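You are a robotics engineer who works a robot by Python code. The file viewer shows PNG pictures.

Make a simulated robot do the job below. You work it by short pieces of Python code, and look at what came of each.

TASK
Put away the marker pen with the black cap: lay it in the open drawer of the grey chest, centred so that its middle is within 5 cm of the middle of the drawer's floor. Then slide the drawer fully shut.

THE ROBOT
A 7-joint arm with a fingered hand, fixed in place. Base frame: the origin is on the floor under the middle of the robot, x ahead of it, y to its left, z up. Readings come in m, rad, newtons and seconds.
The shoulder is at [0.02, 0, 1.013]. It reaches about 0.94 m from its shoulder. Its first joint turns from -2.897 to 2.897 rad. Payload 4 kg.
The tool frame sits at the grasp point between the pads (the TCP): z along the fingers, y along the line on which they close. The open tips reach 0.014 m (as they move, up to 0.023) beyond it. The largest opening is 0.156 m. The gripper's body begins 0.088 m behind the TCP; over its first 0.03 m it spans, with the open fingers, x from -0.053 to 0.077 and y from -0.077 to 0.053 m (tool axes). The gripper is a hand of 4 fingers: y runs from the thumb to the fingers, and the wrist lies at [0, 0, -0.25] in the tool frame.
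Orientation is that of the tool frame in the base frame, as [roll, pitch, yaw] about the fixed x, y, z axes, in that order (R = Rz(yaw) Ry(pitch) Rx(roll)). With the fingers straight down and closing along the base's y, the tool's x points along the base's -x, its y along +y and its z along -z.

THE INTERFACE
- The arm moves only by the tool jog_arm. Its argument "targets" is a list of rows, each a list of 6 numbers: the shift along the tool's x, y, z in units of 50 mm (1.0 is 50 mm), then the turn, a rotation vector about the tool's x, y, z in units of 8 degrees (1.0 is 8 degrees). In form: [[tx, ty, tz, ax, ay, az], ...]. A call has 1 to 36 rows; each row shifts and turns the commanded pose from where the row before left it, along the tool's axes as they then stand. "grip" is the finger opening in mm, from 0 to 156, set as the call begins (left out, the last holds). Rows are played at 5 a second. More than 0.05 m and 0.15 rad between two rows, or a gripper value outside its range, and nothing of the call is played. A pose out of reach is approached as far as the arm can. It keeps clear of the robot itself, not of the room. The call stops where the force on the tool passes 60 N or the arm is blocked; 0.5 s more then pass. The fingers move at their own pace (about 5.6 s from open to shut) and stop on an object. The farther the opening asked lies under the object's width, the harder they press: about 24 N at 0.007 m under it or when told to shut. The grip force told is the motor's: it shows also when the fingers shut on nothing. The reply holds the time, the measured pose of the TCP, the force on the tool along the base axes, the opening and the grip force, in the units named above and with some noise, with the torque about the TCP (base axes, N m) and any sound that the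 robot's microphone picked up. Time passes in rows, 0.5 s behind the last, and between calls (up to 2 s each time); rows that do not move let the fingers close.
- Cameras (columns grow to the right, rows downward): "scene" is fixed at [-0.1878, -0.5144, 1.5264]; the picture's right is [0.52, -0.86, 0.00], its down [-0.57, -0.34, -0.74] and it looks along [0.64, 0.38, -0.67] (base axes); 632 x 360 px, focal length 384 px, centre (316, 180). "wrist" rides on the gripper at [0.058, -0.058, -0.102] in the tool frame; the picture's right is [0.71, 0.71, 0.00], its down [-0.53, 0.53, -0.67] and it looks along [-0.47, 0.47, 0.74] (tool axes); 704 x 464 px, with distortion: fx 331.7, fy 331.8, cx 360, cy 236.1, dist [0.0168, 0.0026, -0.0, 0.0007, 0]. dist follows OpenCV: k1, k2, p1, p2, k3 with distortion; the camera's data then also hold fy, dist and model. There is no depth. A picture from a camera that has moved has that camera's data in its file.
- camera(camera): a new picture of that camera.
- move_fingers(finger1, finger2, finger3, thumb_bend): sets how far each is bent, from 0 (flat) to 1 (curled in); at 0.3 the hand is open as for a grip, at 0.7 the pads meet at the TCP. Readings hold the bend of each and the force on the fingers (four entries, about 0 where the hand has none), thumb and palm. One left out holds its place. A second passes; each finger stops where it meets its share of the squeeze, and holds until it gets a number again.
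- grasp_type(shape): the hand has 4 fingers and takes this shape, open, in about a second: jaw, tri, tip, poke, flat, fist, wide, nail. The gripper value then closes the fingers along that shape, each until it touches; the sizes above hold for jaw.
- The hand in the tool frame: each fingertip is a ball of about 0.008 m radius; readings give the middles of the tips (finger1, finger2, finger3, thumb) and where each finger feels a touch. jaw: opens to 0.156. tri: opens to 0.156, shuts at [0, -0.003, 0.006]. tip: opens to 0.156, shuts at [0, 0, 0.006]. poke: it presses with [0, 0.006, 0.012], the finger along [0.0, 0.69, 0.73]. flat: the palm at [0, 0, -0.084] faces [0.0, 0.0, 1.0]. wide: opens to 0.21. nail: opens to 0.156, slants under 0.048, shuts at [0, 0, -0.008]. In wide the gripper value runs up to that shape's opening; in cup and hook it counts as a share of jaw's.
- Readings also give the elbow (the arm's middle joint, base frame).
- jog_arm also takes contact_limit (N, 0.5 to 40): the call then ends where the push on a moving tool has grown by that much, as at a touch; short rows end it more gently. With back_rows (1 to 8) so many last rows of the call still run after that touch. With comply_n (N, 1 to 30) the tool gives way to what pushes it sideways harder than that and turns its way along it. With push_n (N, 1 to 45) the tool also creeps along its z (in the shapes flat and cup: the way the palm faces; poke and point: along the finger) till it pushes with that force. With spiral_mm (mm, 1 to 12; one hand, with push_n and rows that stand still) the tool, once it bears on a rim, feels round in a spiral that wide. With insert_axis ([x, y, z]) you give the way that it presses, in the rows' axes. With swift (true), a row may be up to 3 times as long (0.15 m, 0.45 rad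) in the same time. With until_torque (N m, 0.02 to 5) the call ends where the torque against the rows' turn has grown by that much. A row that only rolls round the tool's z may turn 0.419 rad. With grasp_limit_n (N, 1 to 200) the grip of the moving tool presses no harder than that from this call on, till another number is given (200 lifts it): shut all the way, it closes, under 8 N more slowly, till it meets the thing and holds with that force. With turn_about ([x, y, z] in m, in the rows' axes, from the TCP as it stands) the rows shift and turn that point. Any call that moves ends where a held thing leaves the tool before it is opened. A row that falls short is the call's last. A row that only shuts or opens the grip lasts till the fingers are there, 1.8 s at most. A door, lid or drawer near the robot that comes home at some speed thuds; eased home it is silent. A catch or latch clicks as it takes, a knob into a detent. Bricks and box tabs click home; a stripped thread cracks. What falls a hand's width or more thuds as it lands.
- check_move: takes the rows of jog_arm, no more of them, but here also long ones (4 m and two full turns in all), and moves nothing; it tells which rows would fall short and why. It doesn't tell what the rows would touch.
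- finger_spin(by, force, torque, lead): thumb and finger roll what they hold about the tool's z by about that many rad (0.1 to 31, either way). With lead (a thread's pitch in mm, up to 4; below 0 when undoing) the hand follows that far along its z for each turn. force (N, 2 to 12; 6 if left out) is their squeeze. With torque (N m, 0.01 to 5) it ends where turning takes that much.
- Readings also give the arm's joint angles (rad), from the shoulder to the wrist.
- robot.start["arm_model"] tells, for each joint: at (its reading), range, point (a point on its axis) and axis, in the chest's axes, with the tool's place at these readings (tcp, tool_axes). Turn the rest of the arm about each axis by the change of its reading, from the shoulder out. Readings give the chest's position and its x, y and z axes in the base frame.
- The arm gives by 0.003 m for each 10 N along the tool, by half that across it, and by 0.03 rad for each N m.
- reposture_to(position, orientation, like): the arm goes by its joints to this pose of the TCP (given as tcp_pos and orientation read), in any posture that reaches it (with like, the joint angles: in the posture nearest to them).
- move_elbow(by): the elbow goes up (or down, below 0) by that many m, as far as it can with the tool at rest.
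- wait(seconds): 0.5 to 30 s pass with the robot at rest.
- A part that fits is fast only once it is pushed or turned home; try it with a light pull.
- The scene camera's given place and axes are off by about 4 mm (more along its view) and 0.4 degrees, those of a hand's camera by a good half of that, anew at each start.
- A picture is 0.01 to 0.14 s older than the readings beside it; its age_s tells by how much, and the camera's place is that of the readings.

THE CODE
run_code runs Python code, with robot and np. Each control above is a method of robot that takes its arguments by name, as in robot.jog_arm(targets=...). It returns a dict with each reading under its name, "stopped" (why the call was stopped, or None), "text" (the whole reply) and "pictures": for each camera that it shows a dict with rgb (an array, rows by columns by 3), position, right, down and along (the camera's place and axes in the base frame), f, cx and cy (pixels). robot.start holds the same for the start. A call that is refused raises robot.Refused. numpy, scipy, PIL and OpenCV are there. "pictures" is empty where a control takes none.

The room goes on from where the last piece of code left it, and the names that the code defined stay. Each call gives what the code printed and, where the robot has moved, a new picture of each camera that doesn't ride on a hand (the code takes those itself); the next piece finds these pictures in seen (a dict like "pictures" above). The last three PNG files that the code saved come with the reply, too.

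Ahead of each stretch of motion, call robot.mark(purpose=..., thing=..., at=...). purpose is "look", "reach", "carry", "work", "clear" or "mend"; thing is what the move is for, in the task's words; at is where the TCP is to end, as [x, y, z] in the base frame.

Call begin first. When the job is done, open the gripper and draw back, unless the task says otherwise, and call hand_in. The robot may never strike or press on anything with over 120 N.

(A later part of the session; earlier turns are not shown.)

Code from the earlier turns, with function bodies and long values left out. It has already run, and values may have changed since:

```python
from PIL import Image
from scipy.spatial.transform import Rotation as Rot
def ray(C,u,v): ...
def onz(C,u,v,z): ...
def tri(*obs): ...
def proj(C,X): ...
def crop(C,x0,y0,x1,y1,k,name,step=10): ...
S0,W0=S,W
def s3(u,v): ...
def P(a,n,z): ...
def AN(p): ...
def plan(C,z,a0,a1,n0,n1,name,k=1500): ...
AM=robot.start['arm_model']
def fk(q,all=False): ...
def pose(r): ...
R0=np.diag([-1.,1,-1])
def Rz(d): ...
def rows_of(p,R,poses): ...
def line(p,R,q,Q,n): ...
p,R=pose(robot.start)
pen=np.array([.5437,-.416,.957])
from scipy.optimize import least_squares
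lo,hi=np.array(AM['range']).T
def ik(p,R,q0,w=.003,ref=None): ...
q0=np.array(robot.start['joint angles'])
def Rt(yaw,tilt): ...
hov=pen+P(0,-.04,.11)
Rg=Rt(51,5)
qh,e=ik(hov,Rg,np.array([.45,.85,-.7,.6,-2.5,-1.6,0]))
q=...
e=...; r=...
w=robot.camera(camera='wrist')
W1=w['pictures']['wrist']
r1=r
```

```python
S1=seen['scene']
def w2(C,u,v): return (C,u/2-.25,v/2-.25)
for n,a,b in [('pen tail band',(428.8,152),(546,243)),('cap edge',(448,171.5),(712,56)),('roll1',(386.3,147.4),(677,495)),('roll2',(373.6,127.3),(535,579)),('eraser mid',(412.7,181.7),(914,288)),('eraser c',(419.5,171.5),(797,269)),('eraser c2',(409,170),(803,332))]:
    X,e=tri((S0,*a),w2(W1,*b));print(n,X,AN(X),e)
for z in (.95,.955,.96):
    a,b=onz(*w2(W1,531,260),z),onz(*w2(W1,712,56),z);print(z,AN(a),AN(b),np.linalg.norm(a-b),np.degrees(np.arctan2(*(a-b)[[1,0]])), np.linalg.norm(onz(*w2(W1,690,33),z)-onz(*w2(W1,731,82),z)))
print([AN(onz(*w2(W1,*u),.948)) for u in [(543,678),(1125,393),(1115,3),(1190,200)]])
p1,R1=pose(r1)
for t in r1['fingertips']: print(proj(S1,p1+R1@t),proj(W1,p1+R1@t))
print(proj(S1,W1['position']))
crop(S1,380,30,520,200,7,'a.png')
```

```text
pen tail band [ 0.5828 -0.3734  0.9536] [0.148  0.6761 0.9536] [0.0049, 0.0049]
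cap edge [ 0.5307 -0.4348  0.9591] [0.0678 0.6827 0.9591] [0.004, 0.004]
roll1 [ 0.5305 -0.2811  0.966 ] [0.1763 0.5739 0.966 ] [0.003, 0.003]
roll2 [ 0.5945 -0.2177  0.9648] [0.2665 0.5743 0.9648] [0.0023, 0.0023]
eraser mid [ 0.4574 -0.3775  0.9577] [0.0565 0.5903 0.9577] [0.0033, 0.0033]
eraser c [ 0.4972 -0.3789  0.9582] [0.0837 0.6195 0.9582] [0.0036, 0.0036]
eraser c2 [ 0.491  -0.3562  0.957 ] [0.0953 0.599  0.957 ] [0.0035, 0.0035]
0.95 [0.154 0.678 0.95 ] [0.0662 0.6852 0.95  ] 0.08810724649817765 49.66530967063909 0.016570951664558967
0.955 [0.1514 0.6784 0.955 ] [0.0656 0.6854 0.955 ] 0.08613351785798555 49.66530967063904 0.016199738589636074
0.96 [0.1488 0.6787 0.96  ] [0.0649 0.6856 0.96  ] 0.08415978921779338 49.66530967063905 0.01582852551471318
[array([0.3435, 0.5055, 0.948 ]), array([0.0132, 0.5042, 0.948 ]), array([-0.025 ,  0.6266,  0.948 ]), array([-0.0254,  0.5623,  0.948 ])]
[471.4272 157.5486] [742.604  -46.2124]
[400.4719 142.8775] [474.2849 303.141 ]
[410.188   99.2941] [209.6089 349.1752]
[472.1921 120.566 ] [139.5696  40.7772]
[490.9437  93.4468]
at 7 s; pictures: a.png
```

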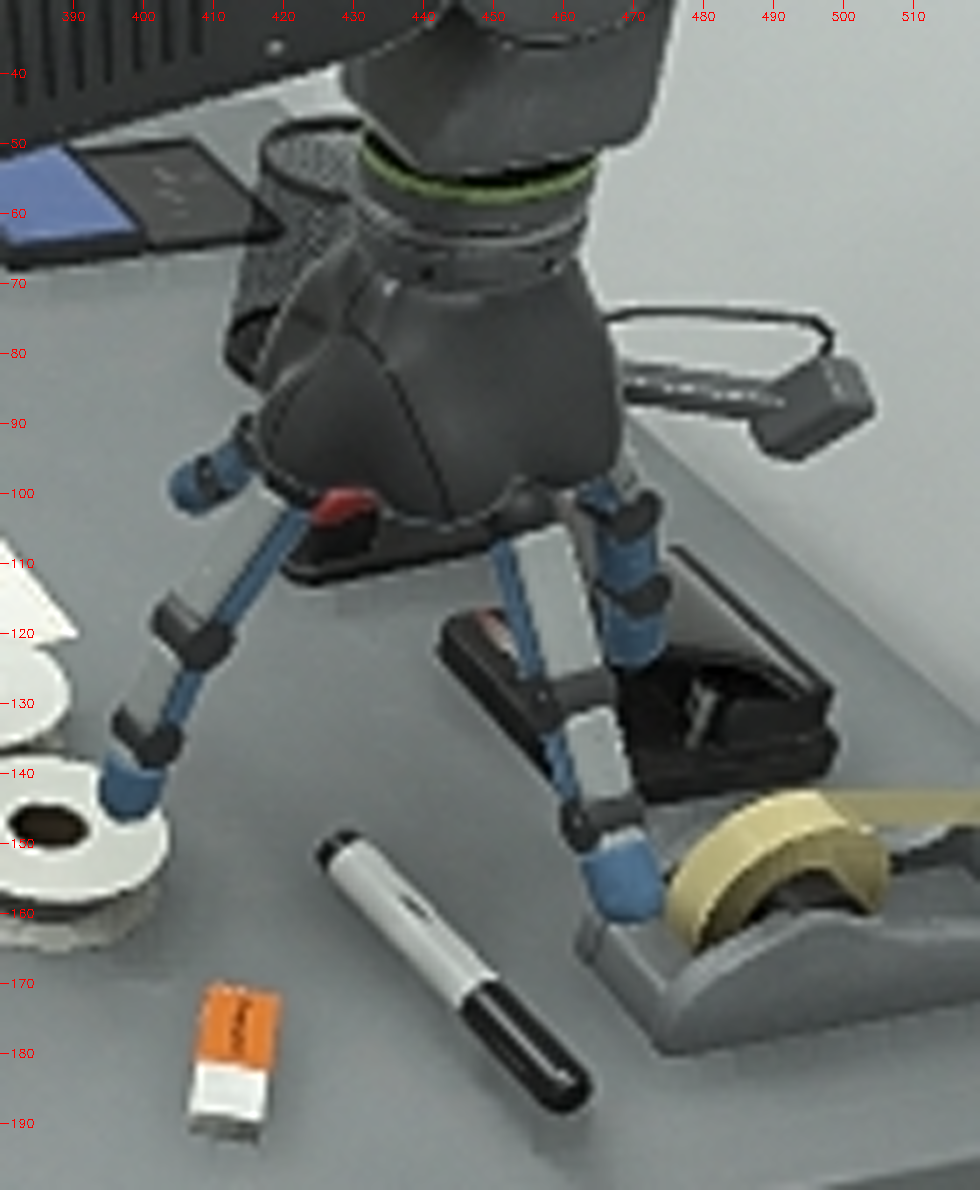

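```python
def fixS(C):
    C=dict(C);C['cx']=316-2.3;C['cy']=180-.6;return C
Sc=fixS(S0)
for n,a,b in [('pen tail band',(428.8,152),(546,243)),('cap edge',(448,171.5),(712,56)),('roll1',(386.3,147.4),(677,495)),('roll2',(373.6,127.3),(535,579)),('eraser mid',(412.7,181.7),(914,288)),('eraser c',(419.5,171.5),(797,269)),('eraser c2',(409,170),(803,332)),('logo',(438.8,159),(616,172))]:
    X,e=tri((Sc,*a),w2(W1,*b));print(n,AN(X),e)
for z in (.95,.953,.956):
    a,b=onz(Sc,427.3,151.3,z),onz(Sc,460.8,185.6,z);print(z,AN(a),AN(b),AN((a+b)/2),np.linalg.norm(a-b))
print('front far corner',[AN(x) if i==0 else x for i,x in enumerate(tri((W0,274,194),w2(W1,552,753)))])
for z in (.94,.945,.95): print(z,[AN(onz(Sc,*s3(*u)[1:],z)) for u in [(907,172),(1167,664),(1727,552),(1425,541)]],[AN(onz(*w2(W1,*u),z)) for u in [(543,678),(1125,393),(1190,200)]])
crop(W1,420,260,520,400,7,'a.png')
```

```text
pen tail band [0.1445 0.6778 0.9561] [0.0024, 0.0024]
cap edge [0.066  0.6845 0.9599] [0.0015, 0.0015]
roll1 [0.1724 0.5768 0.9688] [0.0011, 0.0011]
roll2 [0.2602 0.5773 0.9685] [0.0008, 0.0008]
eraser mid [0.0546 0.5927 0.959 ] [0.001, 0.001]
eraser c [0.0815 0.6217 0.9598] [0.0012, 0.0012]
eraser c2 [0.093  0.6015 0.9588] [0.0012, 0.0012]
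logo [0.1057 0.6805 0.9658] [0.001, 0.001]
0.95 [0.1577 0.6797 0.95  ] [0.027  0.6954 0.95  ] [0.0924 0.6876 0.95  ] 0.1315844507072415
0.953 [0.1543 0.6774 0.953 ] [0.0243 0.693  0.953 ] [0.0893 0.6852 0.953 ] 0.1308995906237549
0.956 [0.1509 0.6751 0.956 ] [0.0216 0.6906 0.956 ] [0.0862 0.6828 0.956 ] 0.1302147305402682
front far corner [array([0.7678, 0.1916, 0.7198]), [0.0043, 0.0043]]
0.94 [array([0.7732, 0.5047, 0.94  ]), array([-0.0238,  0.5061,  0.94  ]), array([-0.0205,  0.9572,  0.94  ]), array([0.0454, 0.7438, 0.94  ])] [array([0.3544, 0.4988, 0.94  ]), array([0.0124, 0.4975, 0.94  ]), array([-0.0276,  0.5577,  0.94  ])]
0.945 [array([0.7624, 0.5024, 0.945 ]), array([-0.0279,  0.5037,  0.945 ]), array([-0.0246,  0.951 ,  0.945 ]), array([0.0407, 0.7394, 0.945 ])] [array([0.3476, 0.503 , 0.945 ]), array([0.0129, 0.5017, 0.945 ]), array([-0.0262,  0.5606,  0.945 ])]
0.95 [array([0.7516, 0.5001, 0.95  ]), array([-0.0319,  0.5014,  0.95  ]), array([-0.0286,  0.9449,  0.95  ]), array([0.0361, 0.7351, 0.95  ])] [array([0.3408, 0.5072, 0.95  ]), array([0.0134, 0.5059, 0.95  ]), array([-0.0249,  0.5635,  0.95  ])]
at 7 s; pictures: a.png
```

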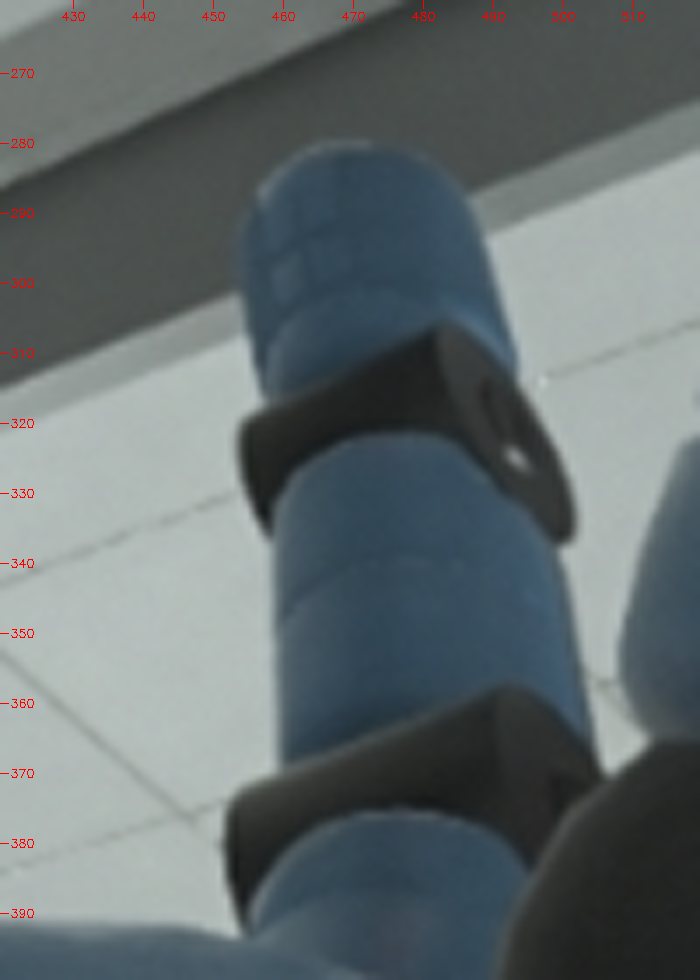

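```python
def ease(n):
    t=np.arange(1,n+1)/n;return t*t*(3-2*t)
def eline(p,R,q,Q,n):
    rv=Rot.from_matrix(Q@R.T).as_rotvec()
    return [(p+(q-p)*t,Rot.from_rotvec(rv*t).as_matrix()@R) for t in ease(n)]
def go(poses,**k):
    global r
    p,R=pose(r);r=robot.jog_arm(targets=rows_of(p,R,poses),**k);print(r['text']);print('AN',AN(r['tcp_pos']),r['stopped']);return r
def wr(name='w.png'):
    W=robot.camera(camera='wrist')['pictures']['wrist'];Image.fromarray(W['rgb']).resize((1408,928),Image.LANCZOS).save(name);return W
pen=P(.086,.683,.956);Rg=Rt(50,5)
robot.mark(purpose='reach',thing='marker pen with the black cap',at=pen.tolist())
ps=eline(*pose(r),pen-Rg[:,2]*.042,Rg,20)
c=robot.check_move(targets=rows_of(*pose(r),ps));print(c['text'])
if 'would fall short' not in c:
    r2=go(ps,grip=28);W2=wr()
    S2=robot.camera(camera='scene')['pictures']['scene'];crop(S2,380,50,530,210,7,'a.png')
```

```text
every row is in reach
fingertips at the last pose, as now bent (base frame): [[0.467, -0.505, 1.007], [0.474, -0.365, 0.984], [0.611, -0.334, 1.006], [0.606, -0.475, 0.999]]
t: 13.4
tcp_pos: [0.5401, -0.4189, 0.9985]
orientation: [-3.055, -0.005, -2.267]
contact_force: [0.7, 0.0, 0.4]
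torque: [-0.02, 0.03, 0.02]
grip_width: 0.0287
grip_force: 0.2
shape: nail
bend: [0.07, 0.69, 0.07, 0.56]
finger forces: [0.0, 0.0, 0.0, 0.0, 0.0, 0.1]
fingertips: [[0.1116, 0.0, -0.0077], [0.0, 0.0225, -0.0083], [-0.1113, -0.0008, -0.0081], [0.0005, -0.0214, -0.0075]]
joint angles: [0.485, 1.037, -0.787, 0.483, -2.47, -1.656, -0.127]
elbow: [0.2677, -0.1639, 1.1568]
joints allow a turn about the tool's z of: [3.142, -2.967]
chest position: [-0.0003, 0.0003, 1.0134]
chest axes: [[1.0, 0.0, 0.0], [0.0, 1.0, 0.0], [0.0, 0.0, 1.0]]
AN [0.0857 0.6781 0.9985] None
at 13 s; pictures: scene, w.png, a.png
```

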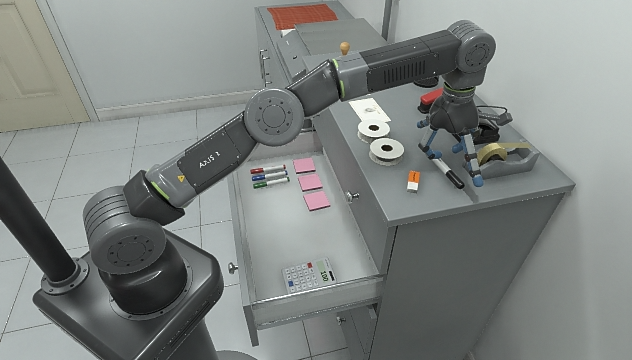

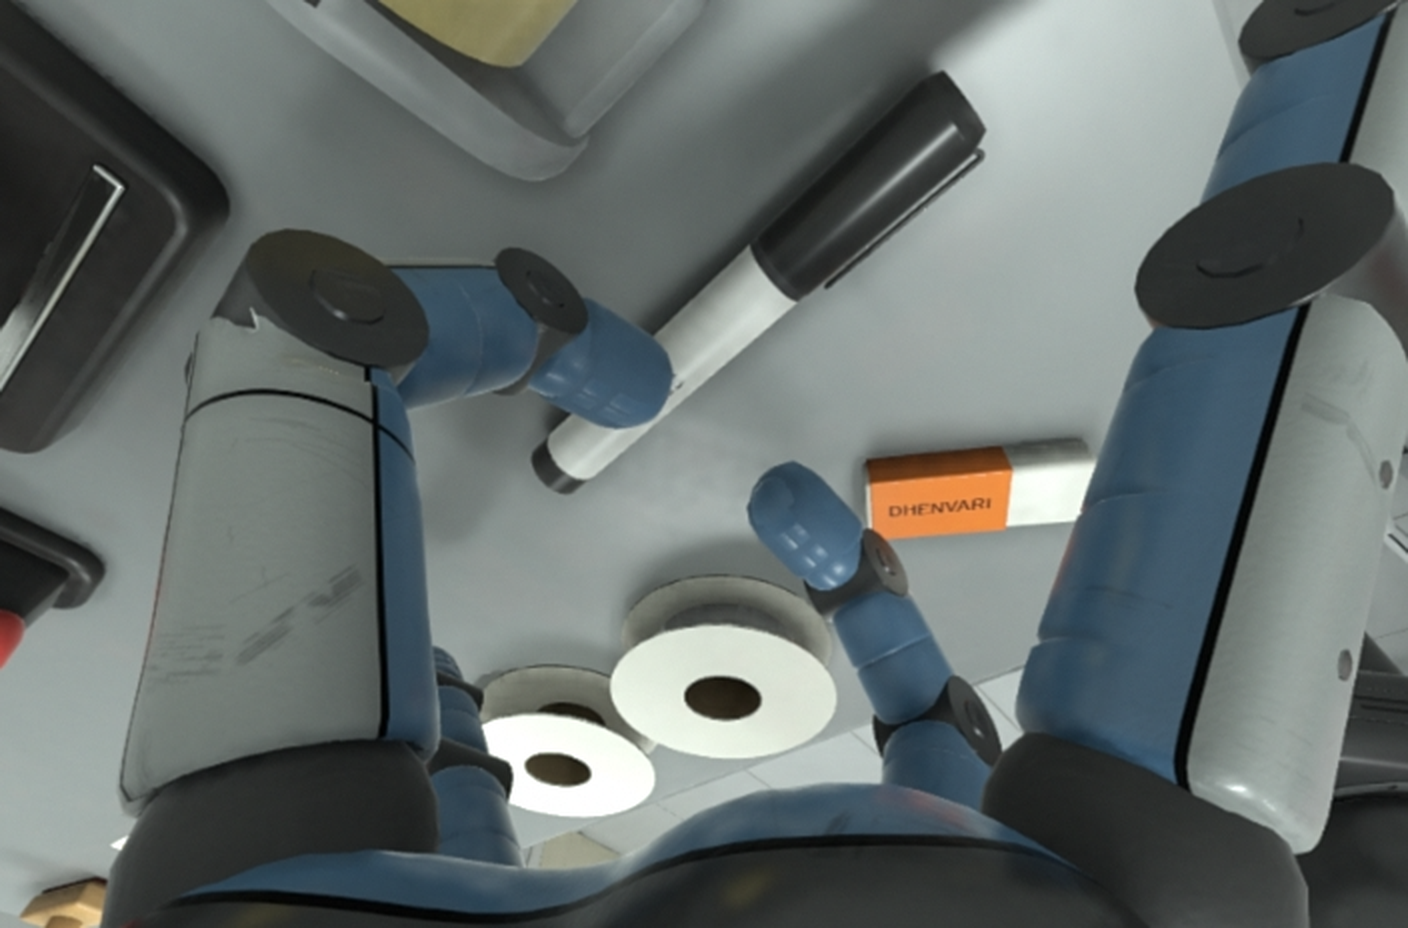

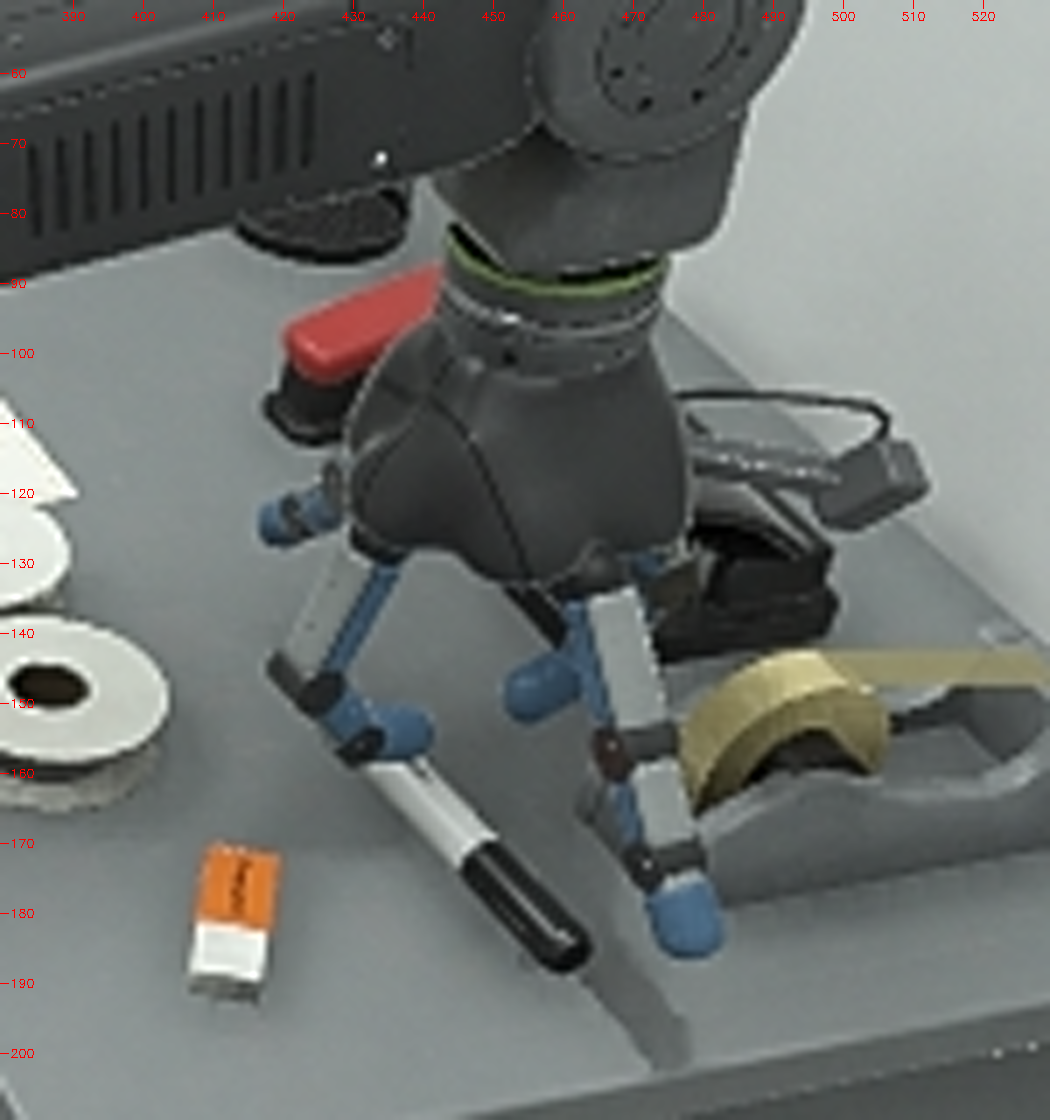

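```python
p2,R2=pose(r2)
def tool(X): return R2.T@(X-p2)
def onx(C,u,v,x):
    p,d=ray(C,u,v);p=tool(p);d=R2.T@d;return p+d*(x-p[0])/d[0]
for n,u,x in [('th mid disc',(340,297),.011),('th mid disc edge',(246,258),.011),('th mid disc edge',(428,335),.011),('th dist disc',(541,290),.009),('th dist disc edge',(497,260),.009),('f2 dist disc',(884,563),.009),('f2 mid disc',(972,720),.011),('th tip',(622,378),0),('f2 tip',(790,503),0)]:
    print(n,onx(*w2(W2,*u),x))
for n,obs in [('tail band',[w2(W1,546,243),w2(W2,569,455)]),('cap edge',[w2(W1,711,57),w2(W2,775,273)]),('roll1',[w2(W1,677,495),w2(W2,722,697)]),('er c',[w2(W1,797,269),w2(W2,868,463)]),('er mid',[w2(W1,914,320),w2(W2,1006,529)]),('cap end',[(Sc,460.8,185.6),w2(W2,964,102)]),('tail',[w2(W1,531,260),w2(W2,553,473)])]:
    X,e=tri(*obs);print(n,AN(X),e,tool(X))
for z in (.947,.96,.97,.98,.99):
    print(z,'disp corner',AN(onz(*w2(W2,540,180),z)),AN(onz(*w2(W2,588,140),z)),AN(onz(*w2(W2,700,15),z)),AN(onz(*w2(W2,400,100),z)),'tape',AN(onz(*w2(W2,520,65),z)))
for z in (.953,.956):print([AN(onz(*w2(W2,*u),z)) for u in [(553,473),(775,273),(964,102)]])
crop(W2,120,0,400,220,5,'a.png');crop(S0,450,130,550,190,12,'b.png')
```

```text
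th mid disc [ 0.011  -0.0621 -0.0403]
th mid disc edge [ 0.011  -0.0695 -0.043 ]
th mid disc edge [ 0.011  -0.0538 -0.0374]
th dist disc [ 0.009  -0.0443 -0.0109]
th dist disc edge [ 0.009  -0.0514 -0.0118]
f2 dist disc [ 0.009   0.0394 -0.0125]
f2 mid disc [ 0.011   0.0542 -0.0414]
th tip [ 0.     -0.0231 -0.0019]
f2 tip [ 0.      0.0222 -0.001 ]
tail band [0.141  0.6794 0.959 ] [0.0001, 0.0001] [-0.0551 -0.0028  0.0396]
cap edge [0.0653 0.6855 0.9591] [0.0001, 0.0001] [ 0.0208 -0.0021  0.0398]
roll1 [0.1701 0.578  0.9698] [0.0004, 0.0004] [-0.0931  0.0943  0.0201]
er c [0.0828 0.6172 0.9446] [0.0008, 0.0008] [-0.0028  0.0653  0.0484]
er mid [0.0593 0.5833 0.959 ] [0.0001, 0.0001] [0.0177 0.0998 0.031 ]
cap end [0.0183 0.6889 0.9587] [0.001, 0.001] [ 0.0679 -0.0013  0.0404]
tail [0.1483 0.6787 0.9608] [0.0001, 0.0001] [-0.0624 -0.0029  0.0378]
0.947 disp corner [0.0966 0.732  0.947 ] [0.0819 0.7307 0.947 ] [0.0485 0.7319 0.947 ] [0.1077 0.7615 0.947 ] tape [0.0826 0.7491 0.947 ]
0.96 disp corner [0.0912 0.732  0.96  ] [0.0777 0.7308 0.96  ] [0.0471 0.7319 0.96  ] [0.1014 0.759  0.96  ] tape [0.0783 0.7477 0.96  ]
0.97 disp corner [0.087 0.732 0.97 ] [0.0745 0.7309 0.97  ] [0.046  0.7319 0.97  ] [0.0965 0.7571 0.97  ] tape [0.0751 0.7466 0.97  ]
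0.98 disp corner [0.0829 0.732  0.98  ] [0.0713 0.7309 0.98  ] [0.0449 0.7319 0.98  ] [0.0917 0.7552 0.98  ] tape [0.0718 0.7455 0.98  ]
0.99 disp corner [0.0787 0.732  0.99  ] [0.0681 0.731  0.99  ] [0.0438 0.7319 0.99  ] [0.0868 0.7533 0.99  ] tape [0.0685 0.7444 0.99  ]
[array([0.1545, 0.6757, 0.953 ]), array([0.0666, 0.6835, 0.953 ]), array([0.0171, 0.6879, 0.953 ])]
[array([0.152 , 0.6769, 0.956 ]), array([0.0659, 0.6845, 0.956 ]), array([0.0173, 0.6888, 0.956 ])]
at 13 s; pictures: a.png, b.png
```

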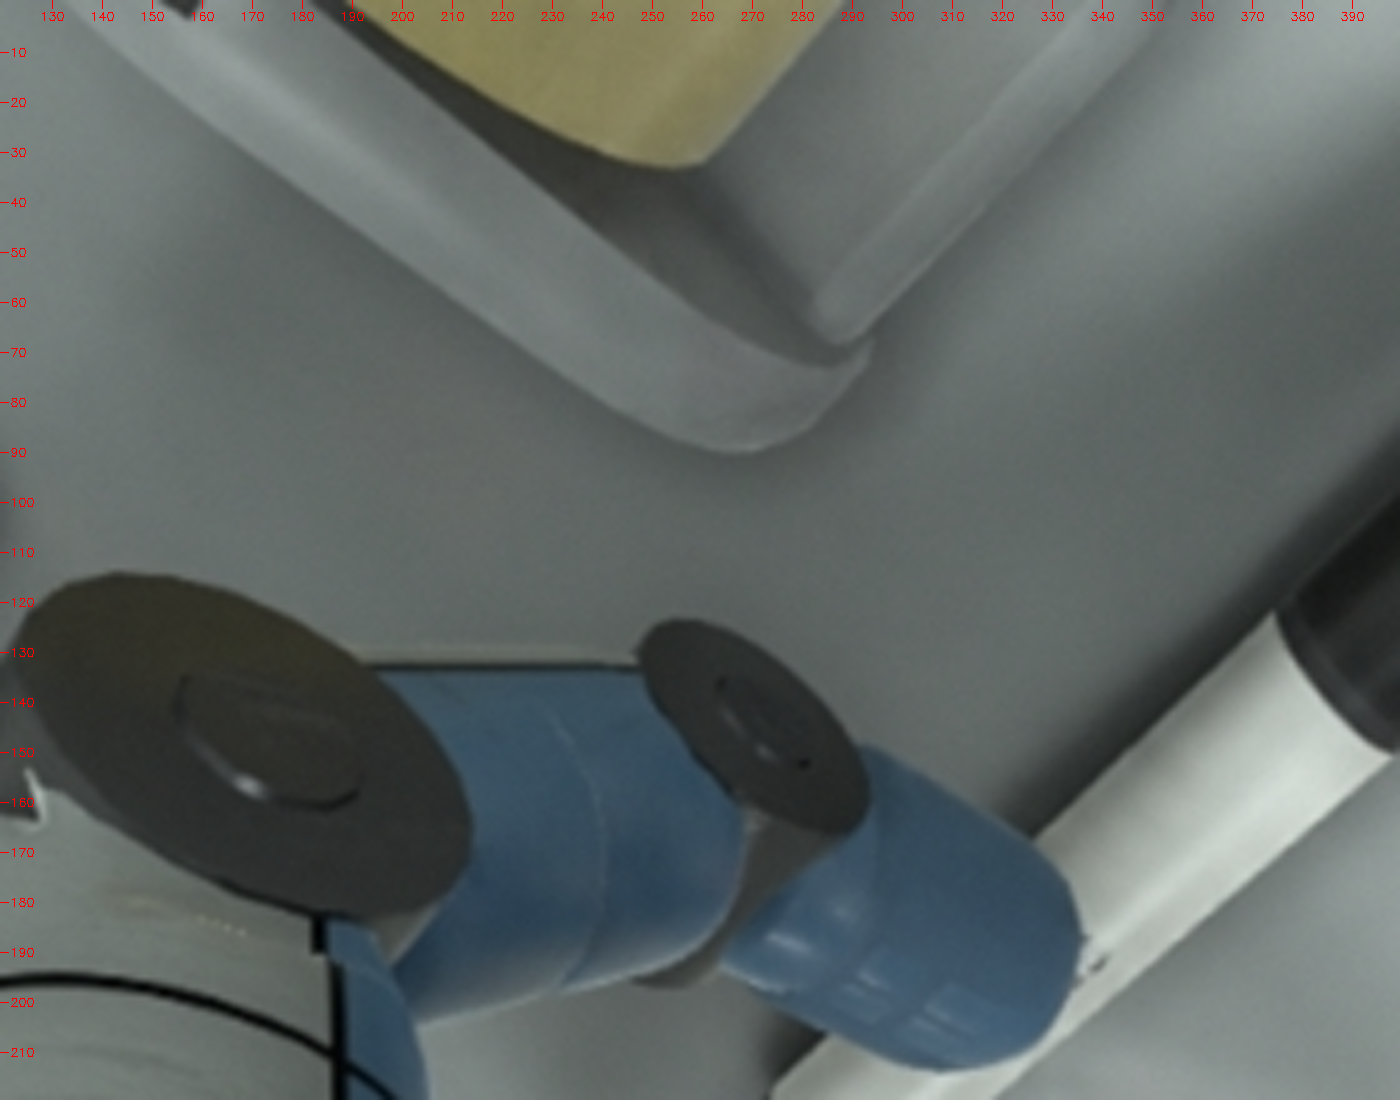

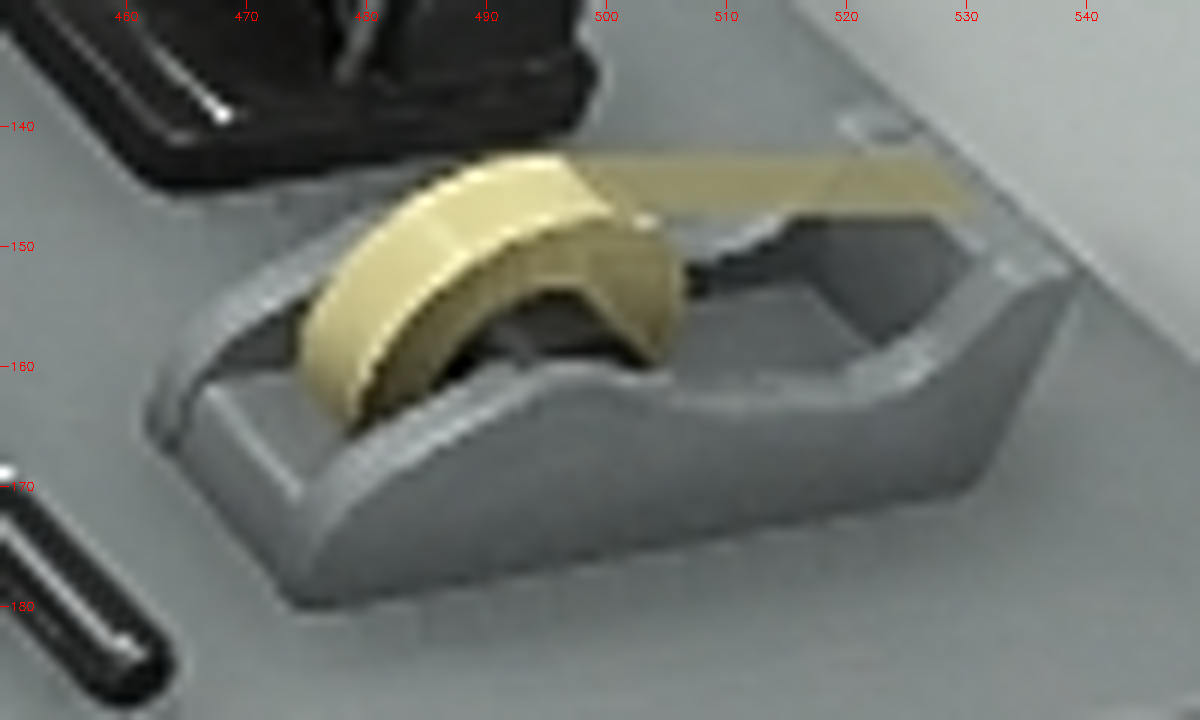

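```python
Rg=Rt(50,4);g=P(.100,.6815,.949)
robot.mark(purpose='reach',thing='marker pen with the black cap',at=g.tolist())
p,R=pose(r)
ps=line(p,R,P(.099,.680,.978),Rg,5);ps+=line(*ps[-1],g+[0,0,.007],Rg,5);ps+=line(*ps[-1],g-[0,0,.005],Rg,8)
c=robot.check_move(targets=rows_of(p,R,ps));print(c['text'])
if 'would fall short' not in c:
    r3=go(ps,contact_limit=3);W3=wr()
    S3=robot.camera(camera='scene')['pictures']['scene'];crop(S3,380,90,530,220,7,'a.png')
```

```text
every row is in reach
fingertips at the last pose, as now bent (base frame): [[0.48, -0.497, 0.951], [0.535, -0.398, 0.95], [0.623, -0.327, 0.951], [0.568, -0.426, 0.953]]
t: 17.1
tcp_pos: [0.5528, -0.4118, 0.9508]
orientation: [-3.075, 0.0, -2.269]
contact_force: [-0.3, 0.0, 2.2]
torque: [0.01, 0.02, -0.04]
grip_width: 0.0285
grip_force: 0.0
shape: nail
bend: [0.07, 0.69, 0.07, 0.56]
finger forces: [0.0, 1.7, 0.0, 0.1, 0.0, 0.1]
fingertips: [[0.1116, 0.0, -0.0077], [0.0002, 0.0211, -0.008], [-0.1113, -0.0008, -0.0081], [0.0005, -0.0214, -0.0075]]
touch: [-, [-0.0001, 0.0222, -0.0009], -, -]
joint angles: [0.436, 1.068, -0.789, 0.574, -2.459, -1.573, -0.134]
elbow: [0.2806, -0.1506, 1.1455]
joints allow a turn about the tool's z of: [3.142, -2.967]
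chest position: [-0.0003, 0.0003, 1.0134]
chest axes: [[1.0, 0.0, 0.0], [0.0, 1.0, 0.0], [0.0, 0.0, 1.0]]
stopped in row 16: the force on the tool changed by as much as was asked; the commanded pose now lies on the row's line, as far along as the tool got
AN [0.0997 0.6821 0.9508] stopped in row 16: the force on the tool changed by as much as was asked; the commanded pose now lies on the row's line, as far along as the tool got
at 17 s; pictures: scene, w.png, a.png
```

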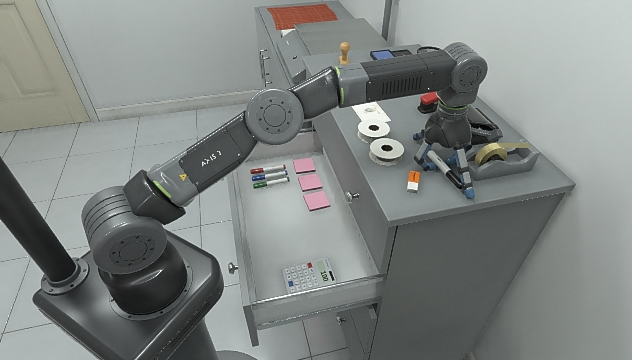

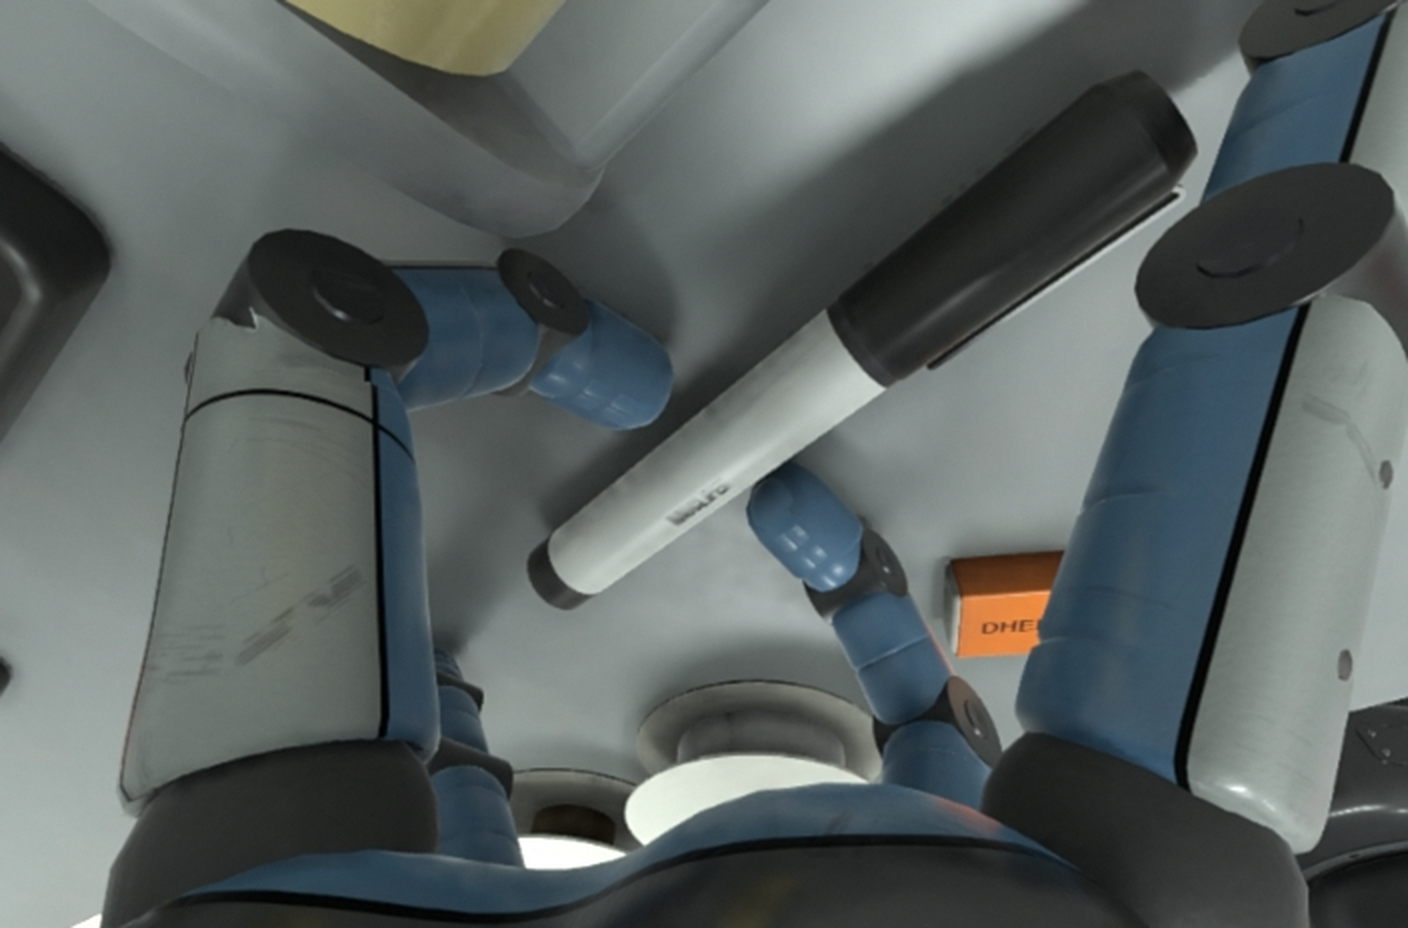

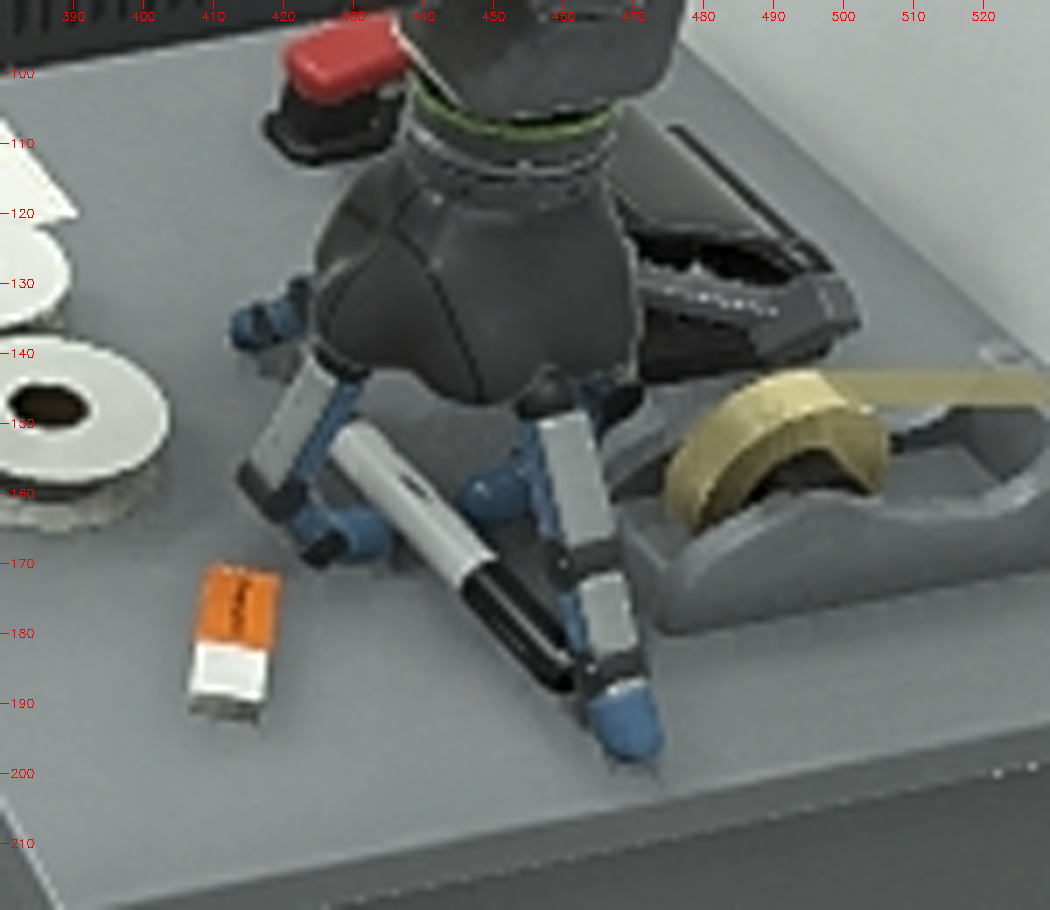

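```python
r=robot.jog_arm(targets=[[0]*6]*6,grip=0,grasp_limit_n=6,push_n=3);print(r['text']);W4=wr()
```

```text
t: 19.6
tcp_pos: [0.5522, -0.4118, 0.9542]
orientation: [-3.07, 0.001, -2.269]
contact_force: [0.0, -0.3, 5.0]
mean force: [0.04, 0.14, 4.91]
torque: [0.0, -0.03, 0.02]
grip_width: 0.0147
grip_force: 5.9
shape: nail
bend: [0.16, 0.73, 0.16, 0.6]
finger forces: [2.8, 3.9, 2.7, 0.0, 3.9, 0.0]
fingertips: [[0.1028, 0.0003, -0.0024], [0.0, 0.0135, -0.0094], [-0.1023, 0.0001, -0.0012], [0.0003, -0.0149, -0.0088]]
touch: [[0.103, 0.0004, 0.0039], [-0.0003, 0.0079, -0.0086], [-0.1017, 0.0008, 0.0039], [-0.0008, -0.0078, -0.0095]]
joint angles: [0.433, 1.063, -0.791, 0.579, -2.459, -1.571, -0.136]
elbow: [0.2758, -0.1478, 1.1495]
joints allow a turn about the tool's z of: [3.142, -2.967]
chest position: [-0.0004, 0.0004, 1.0134]
chest axes: [[1.0, 0.0, 0.0001], [0.0, 1.0, -0.0001], [-0.0001, 0.0001, 1.0]]
at 20 s; pictures: scene, w.png
```

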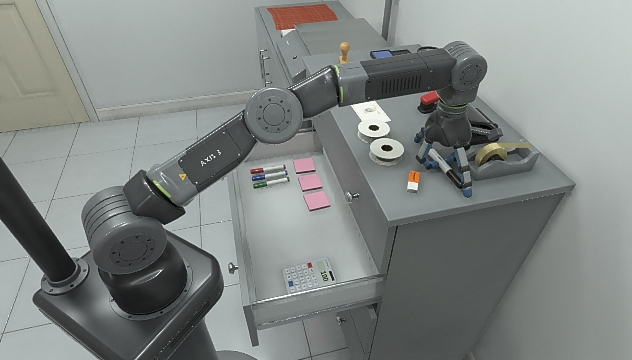

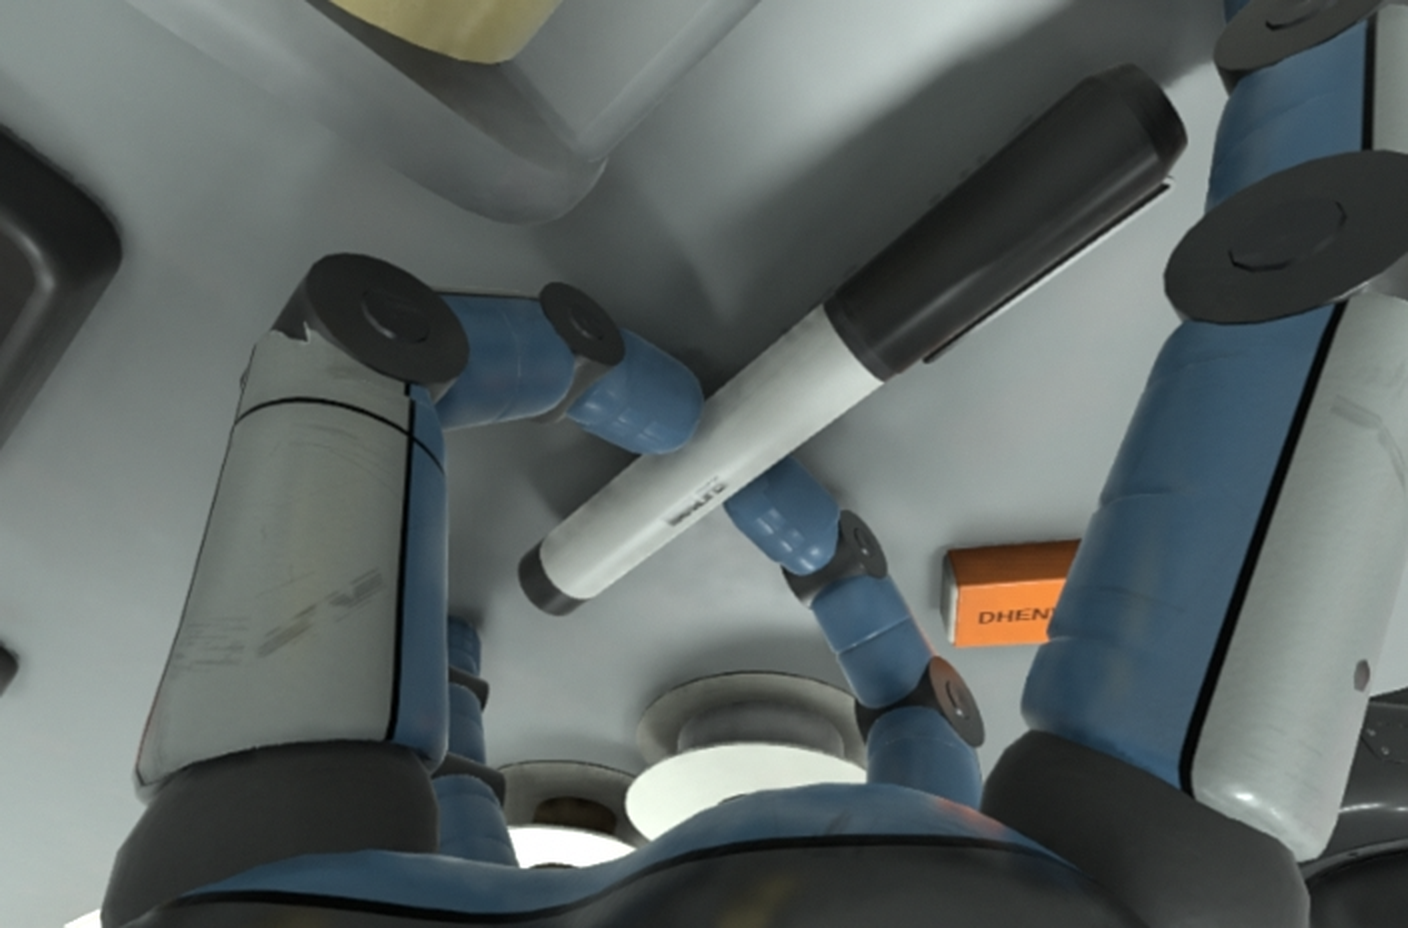

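```python
place=P(.37,.385,.575)
robot.mark(purpose='carry',thing='marker pen with the black cap',at=place.tolist())
p,R=pose(r)
ps=line(p,R,p+P(0,-.008,.032),Rt(50,5),5)
c=robot.check_move(targets=rows_of(p,R,ps));print(c['text'])
r5=go(ps);W5=wr()
S5=robot.camera(camera='scene')['pictures']['scene'];crop(S5,380,90,530,220,7,'a.png')
```

```text
every row is in reach
fingertips at the last pose, as now bent (base frame): [[0.48, -0.486, 0.985], [0.535, -0.398, 0.991], [0.612, -0.329, 0.985], [0.557, -0.416, 0.994]]
t: 21.2
tcp_pos: [0.5465, -0.4071, 0.9832]
orientation: [-3.057, -0.004, -2.269]
contact_force: [0.5, -0.2, -1.1]
torque: [0.04, -0.01, -0.02]
grip_width: 0.0135
grip_force: 4.8
shape: nail
bend: [0.22, 0.72, 0.22, 0.6]
finger forces: [0.1, 3.0, 0.0, 0.1, 3.0, 0.0]
fingertips: [[0.0957, 0.0001, 0.0017], [0.0003, 0.0139, -0.0082], [-0.0953, 0.0, 0.0004], [0.0005, -0.0153, -0.008]]
touch: [-, [0.0005, 0.0083, -0.0083], -, [0.0001, -0.0088, -0.008]]
joint angles: [0.414, 1.009, -0.812, 0.604, -2.47, -1.592, -0.141]
elbow: [0.2737, -0.1401, 1.1635]
joints allow a turn about the tool's z of: [3.142, -2.967]
chest position: [-0.0003, 0.0003, 1.0134]
chest axes: [[1.0, 0.0, 0.0], [0.0, 1.0, 0.0], [0.0, 0.0, 1.0]]
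AN [0.0986 0.6743 0.9832] None
at 21 s; pictures: scene, w.png, a.png
```

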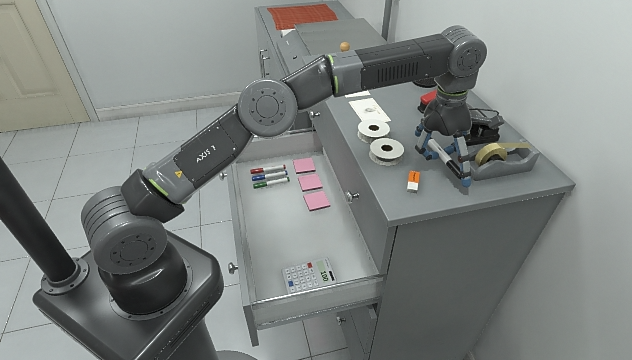

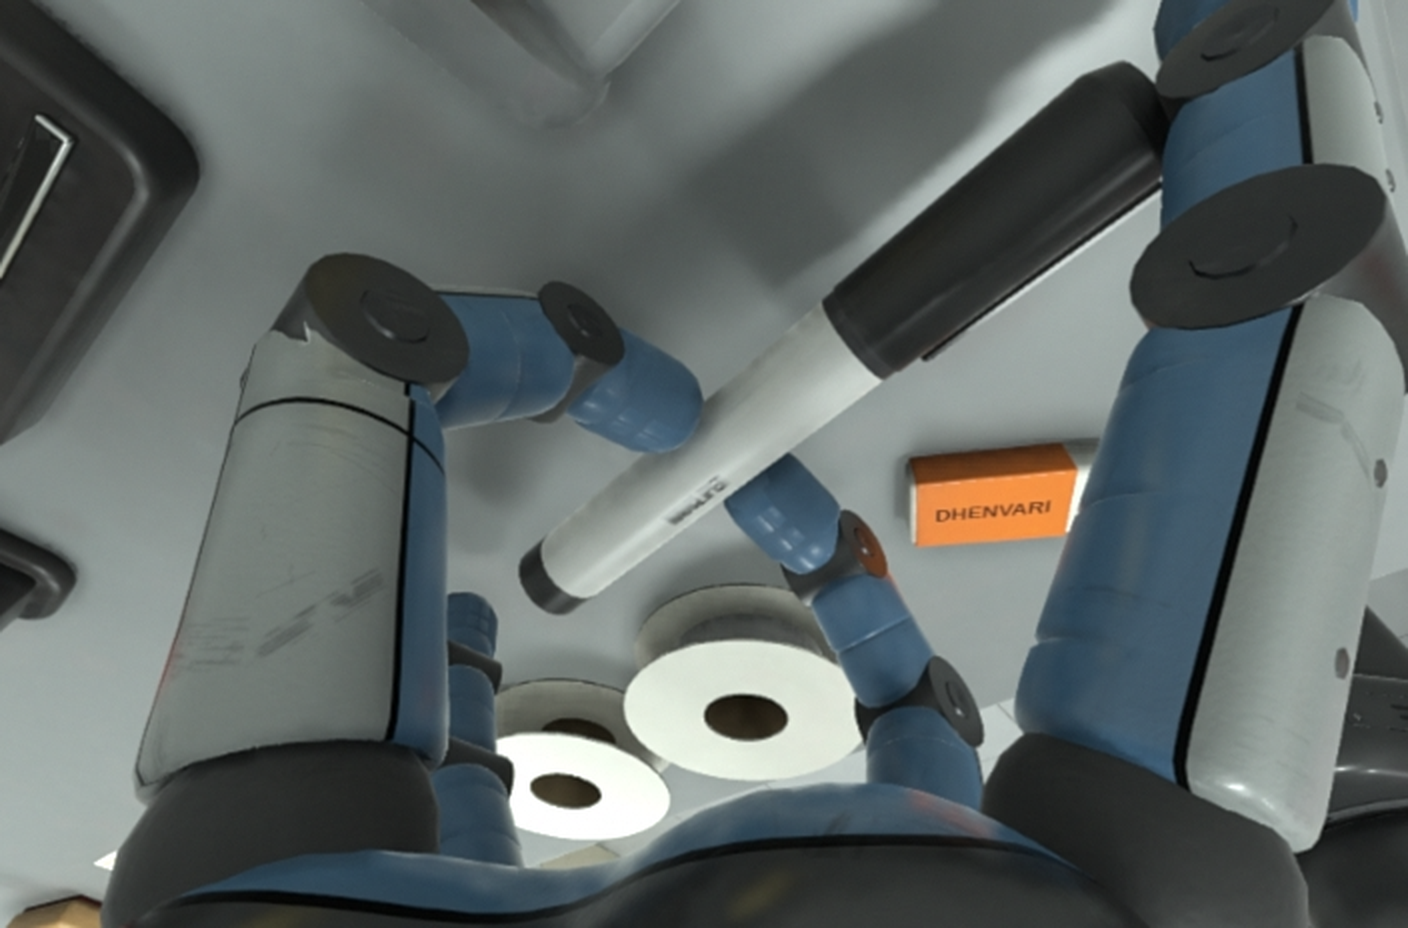

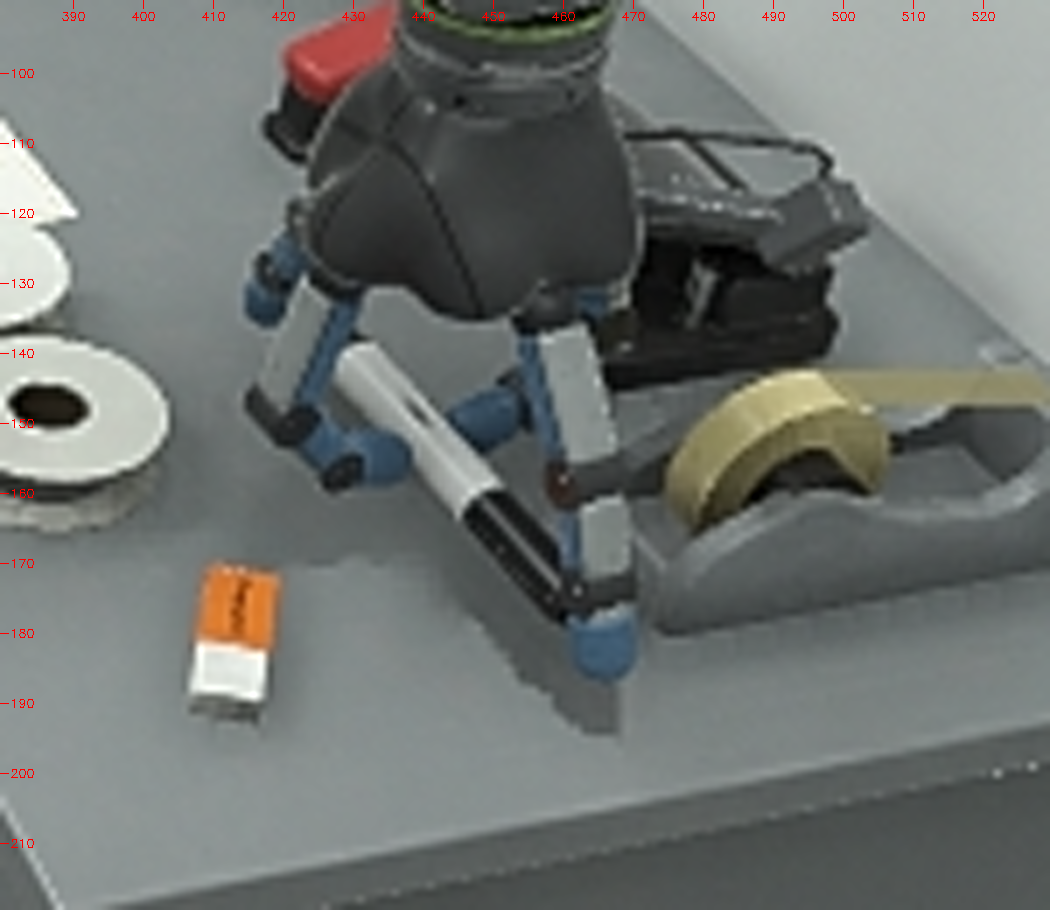

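```python
from scipy.interpolate import PchipInterpolator, CubicSpline
from scipy.spatial.transform import Slerp
def spline(pts,Rs,n):
    pts=np.array(pts);s=np.r_[0,np.cumsum(np.linalg.norm(np.diff(pts,axis=0),axis=1))];s/=s[-1]
    f=PchipInterpolator(s,pts)
    idx=[i for i,x in enumerate(Rs) if x is not None];sl=Slerp(s[idx],Rot.from_matrix([Rs[i] for i in idx]))
    u=(np.arange(n)+.5)/n;v=np.minimum(1,np.minimum(u,1-u)/.22);t=np.clip(np.cumsum(v)/v.sum(),0,1)
    return [(f(x),sl(x).as_matrix()) for x in t]
p,R=pose(r);Rp=Rt(45,3)
ps=spline([p,P(.13,.62,1.03),P(.25,.47,1.035),P(.34,.38,.97),P(.365,.37,.85),P(.37,.378,.63)],[R,None,None,None,Rp,Rp],28)
rows=rows_of(p,R,ps);print(np.linalg.norm(np.array(rows)[:,:3],axis=1).max())
c=robot.check_move(targets=rows);print(c['text'])
if 'would fall short' not in c:
    r6=go(ps);W6=wr()
    S6=robot.camera(camera='scene')['pictures']['scene'];crop(S6,200,90,400,300,5,'a.png')
```

```text
0.7967965982014215
every row is in reach
fingertips at the last pose, as now bent (base frame): [[0.462, -0.073, 0.629], [0.52, 0.005, 0.638], [0.598, 0.063, 0.63], [0.541, -0.015, 0.64]]
t: 27.4
tcp_pos: [0.5297, -0.004, 0.6315]
orientation: [-3.089, 0.001, -2.357]
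contact_force: [0.2, 0.5, -0.5]
torque: [0.0, -0.01, 0.03]
grip_width: 0.0133
grip_force: 5.5
shape: nail
bend: [0.21, 0.72, 0.21, 0.6]
finger forces: [0.1, 4.0, 0.1, 0.0, 3.8, 0.0]
fingertips: [[0.0957, 0.0001, 0.0017], [0.0003, 0.0139, -0.0082], [-0.0969, 0.0001, 0.0024], [0.0005, -0.0153, -0.008]]
touch: [-, [-0.0001, 0.0076, -0.008], -, [0.0003, -0.0082, -0.0082]]
joint angles: [-0.625, 1.169, -0.798, 1.677, -2.028, -0.768, 0.082]
elbow: [0.2882, 0.1619, 1.1176]
joints allow a turn about the tool's z of: [2.967, -3.491]
chest position: [-0.0003, 0.0003, 1.0134]
chest axes: [[1.0, 0.0, 0.0], [0.0, 1.0, 0.0], [0.0, 0.0, 1.0]]
AN [0.3717 0.3774 0.6315] None
at 27 s; pictures: scene, w.png, a.png
```

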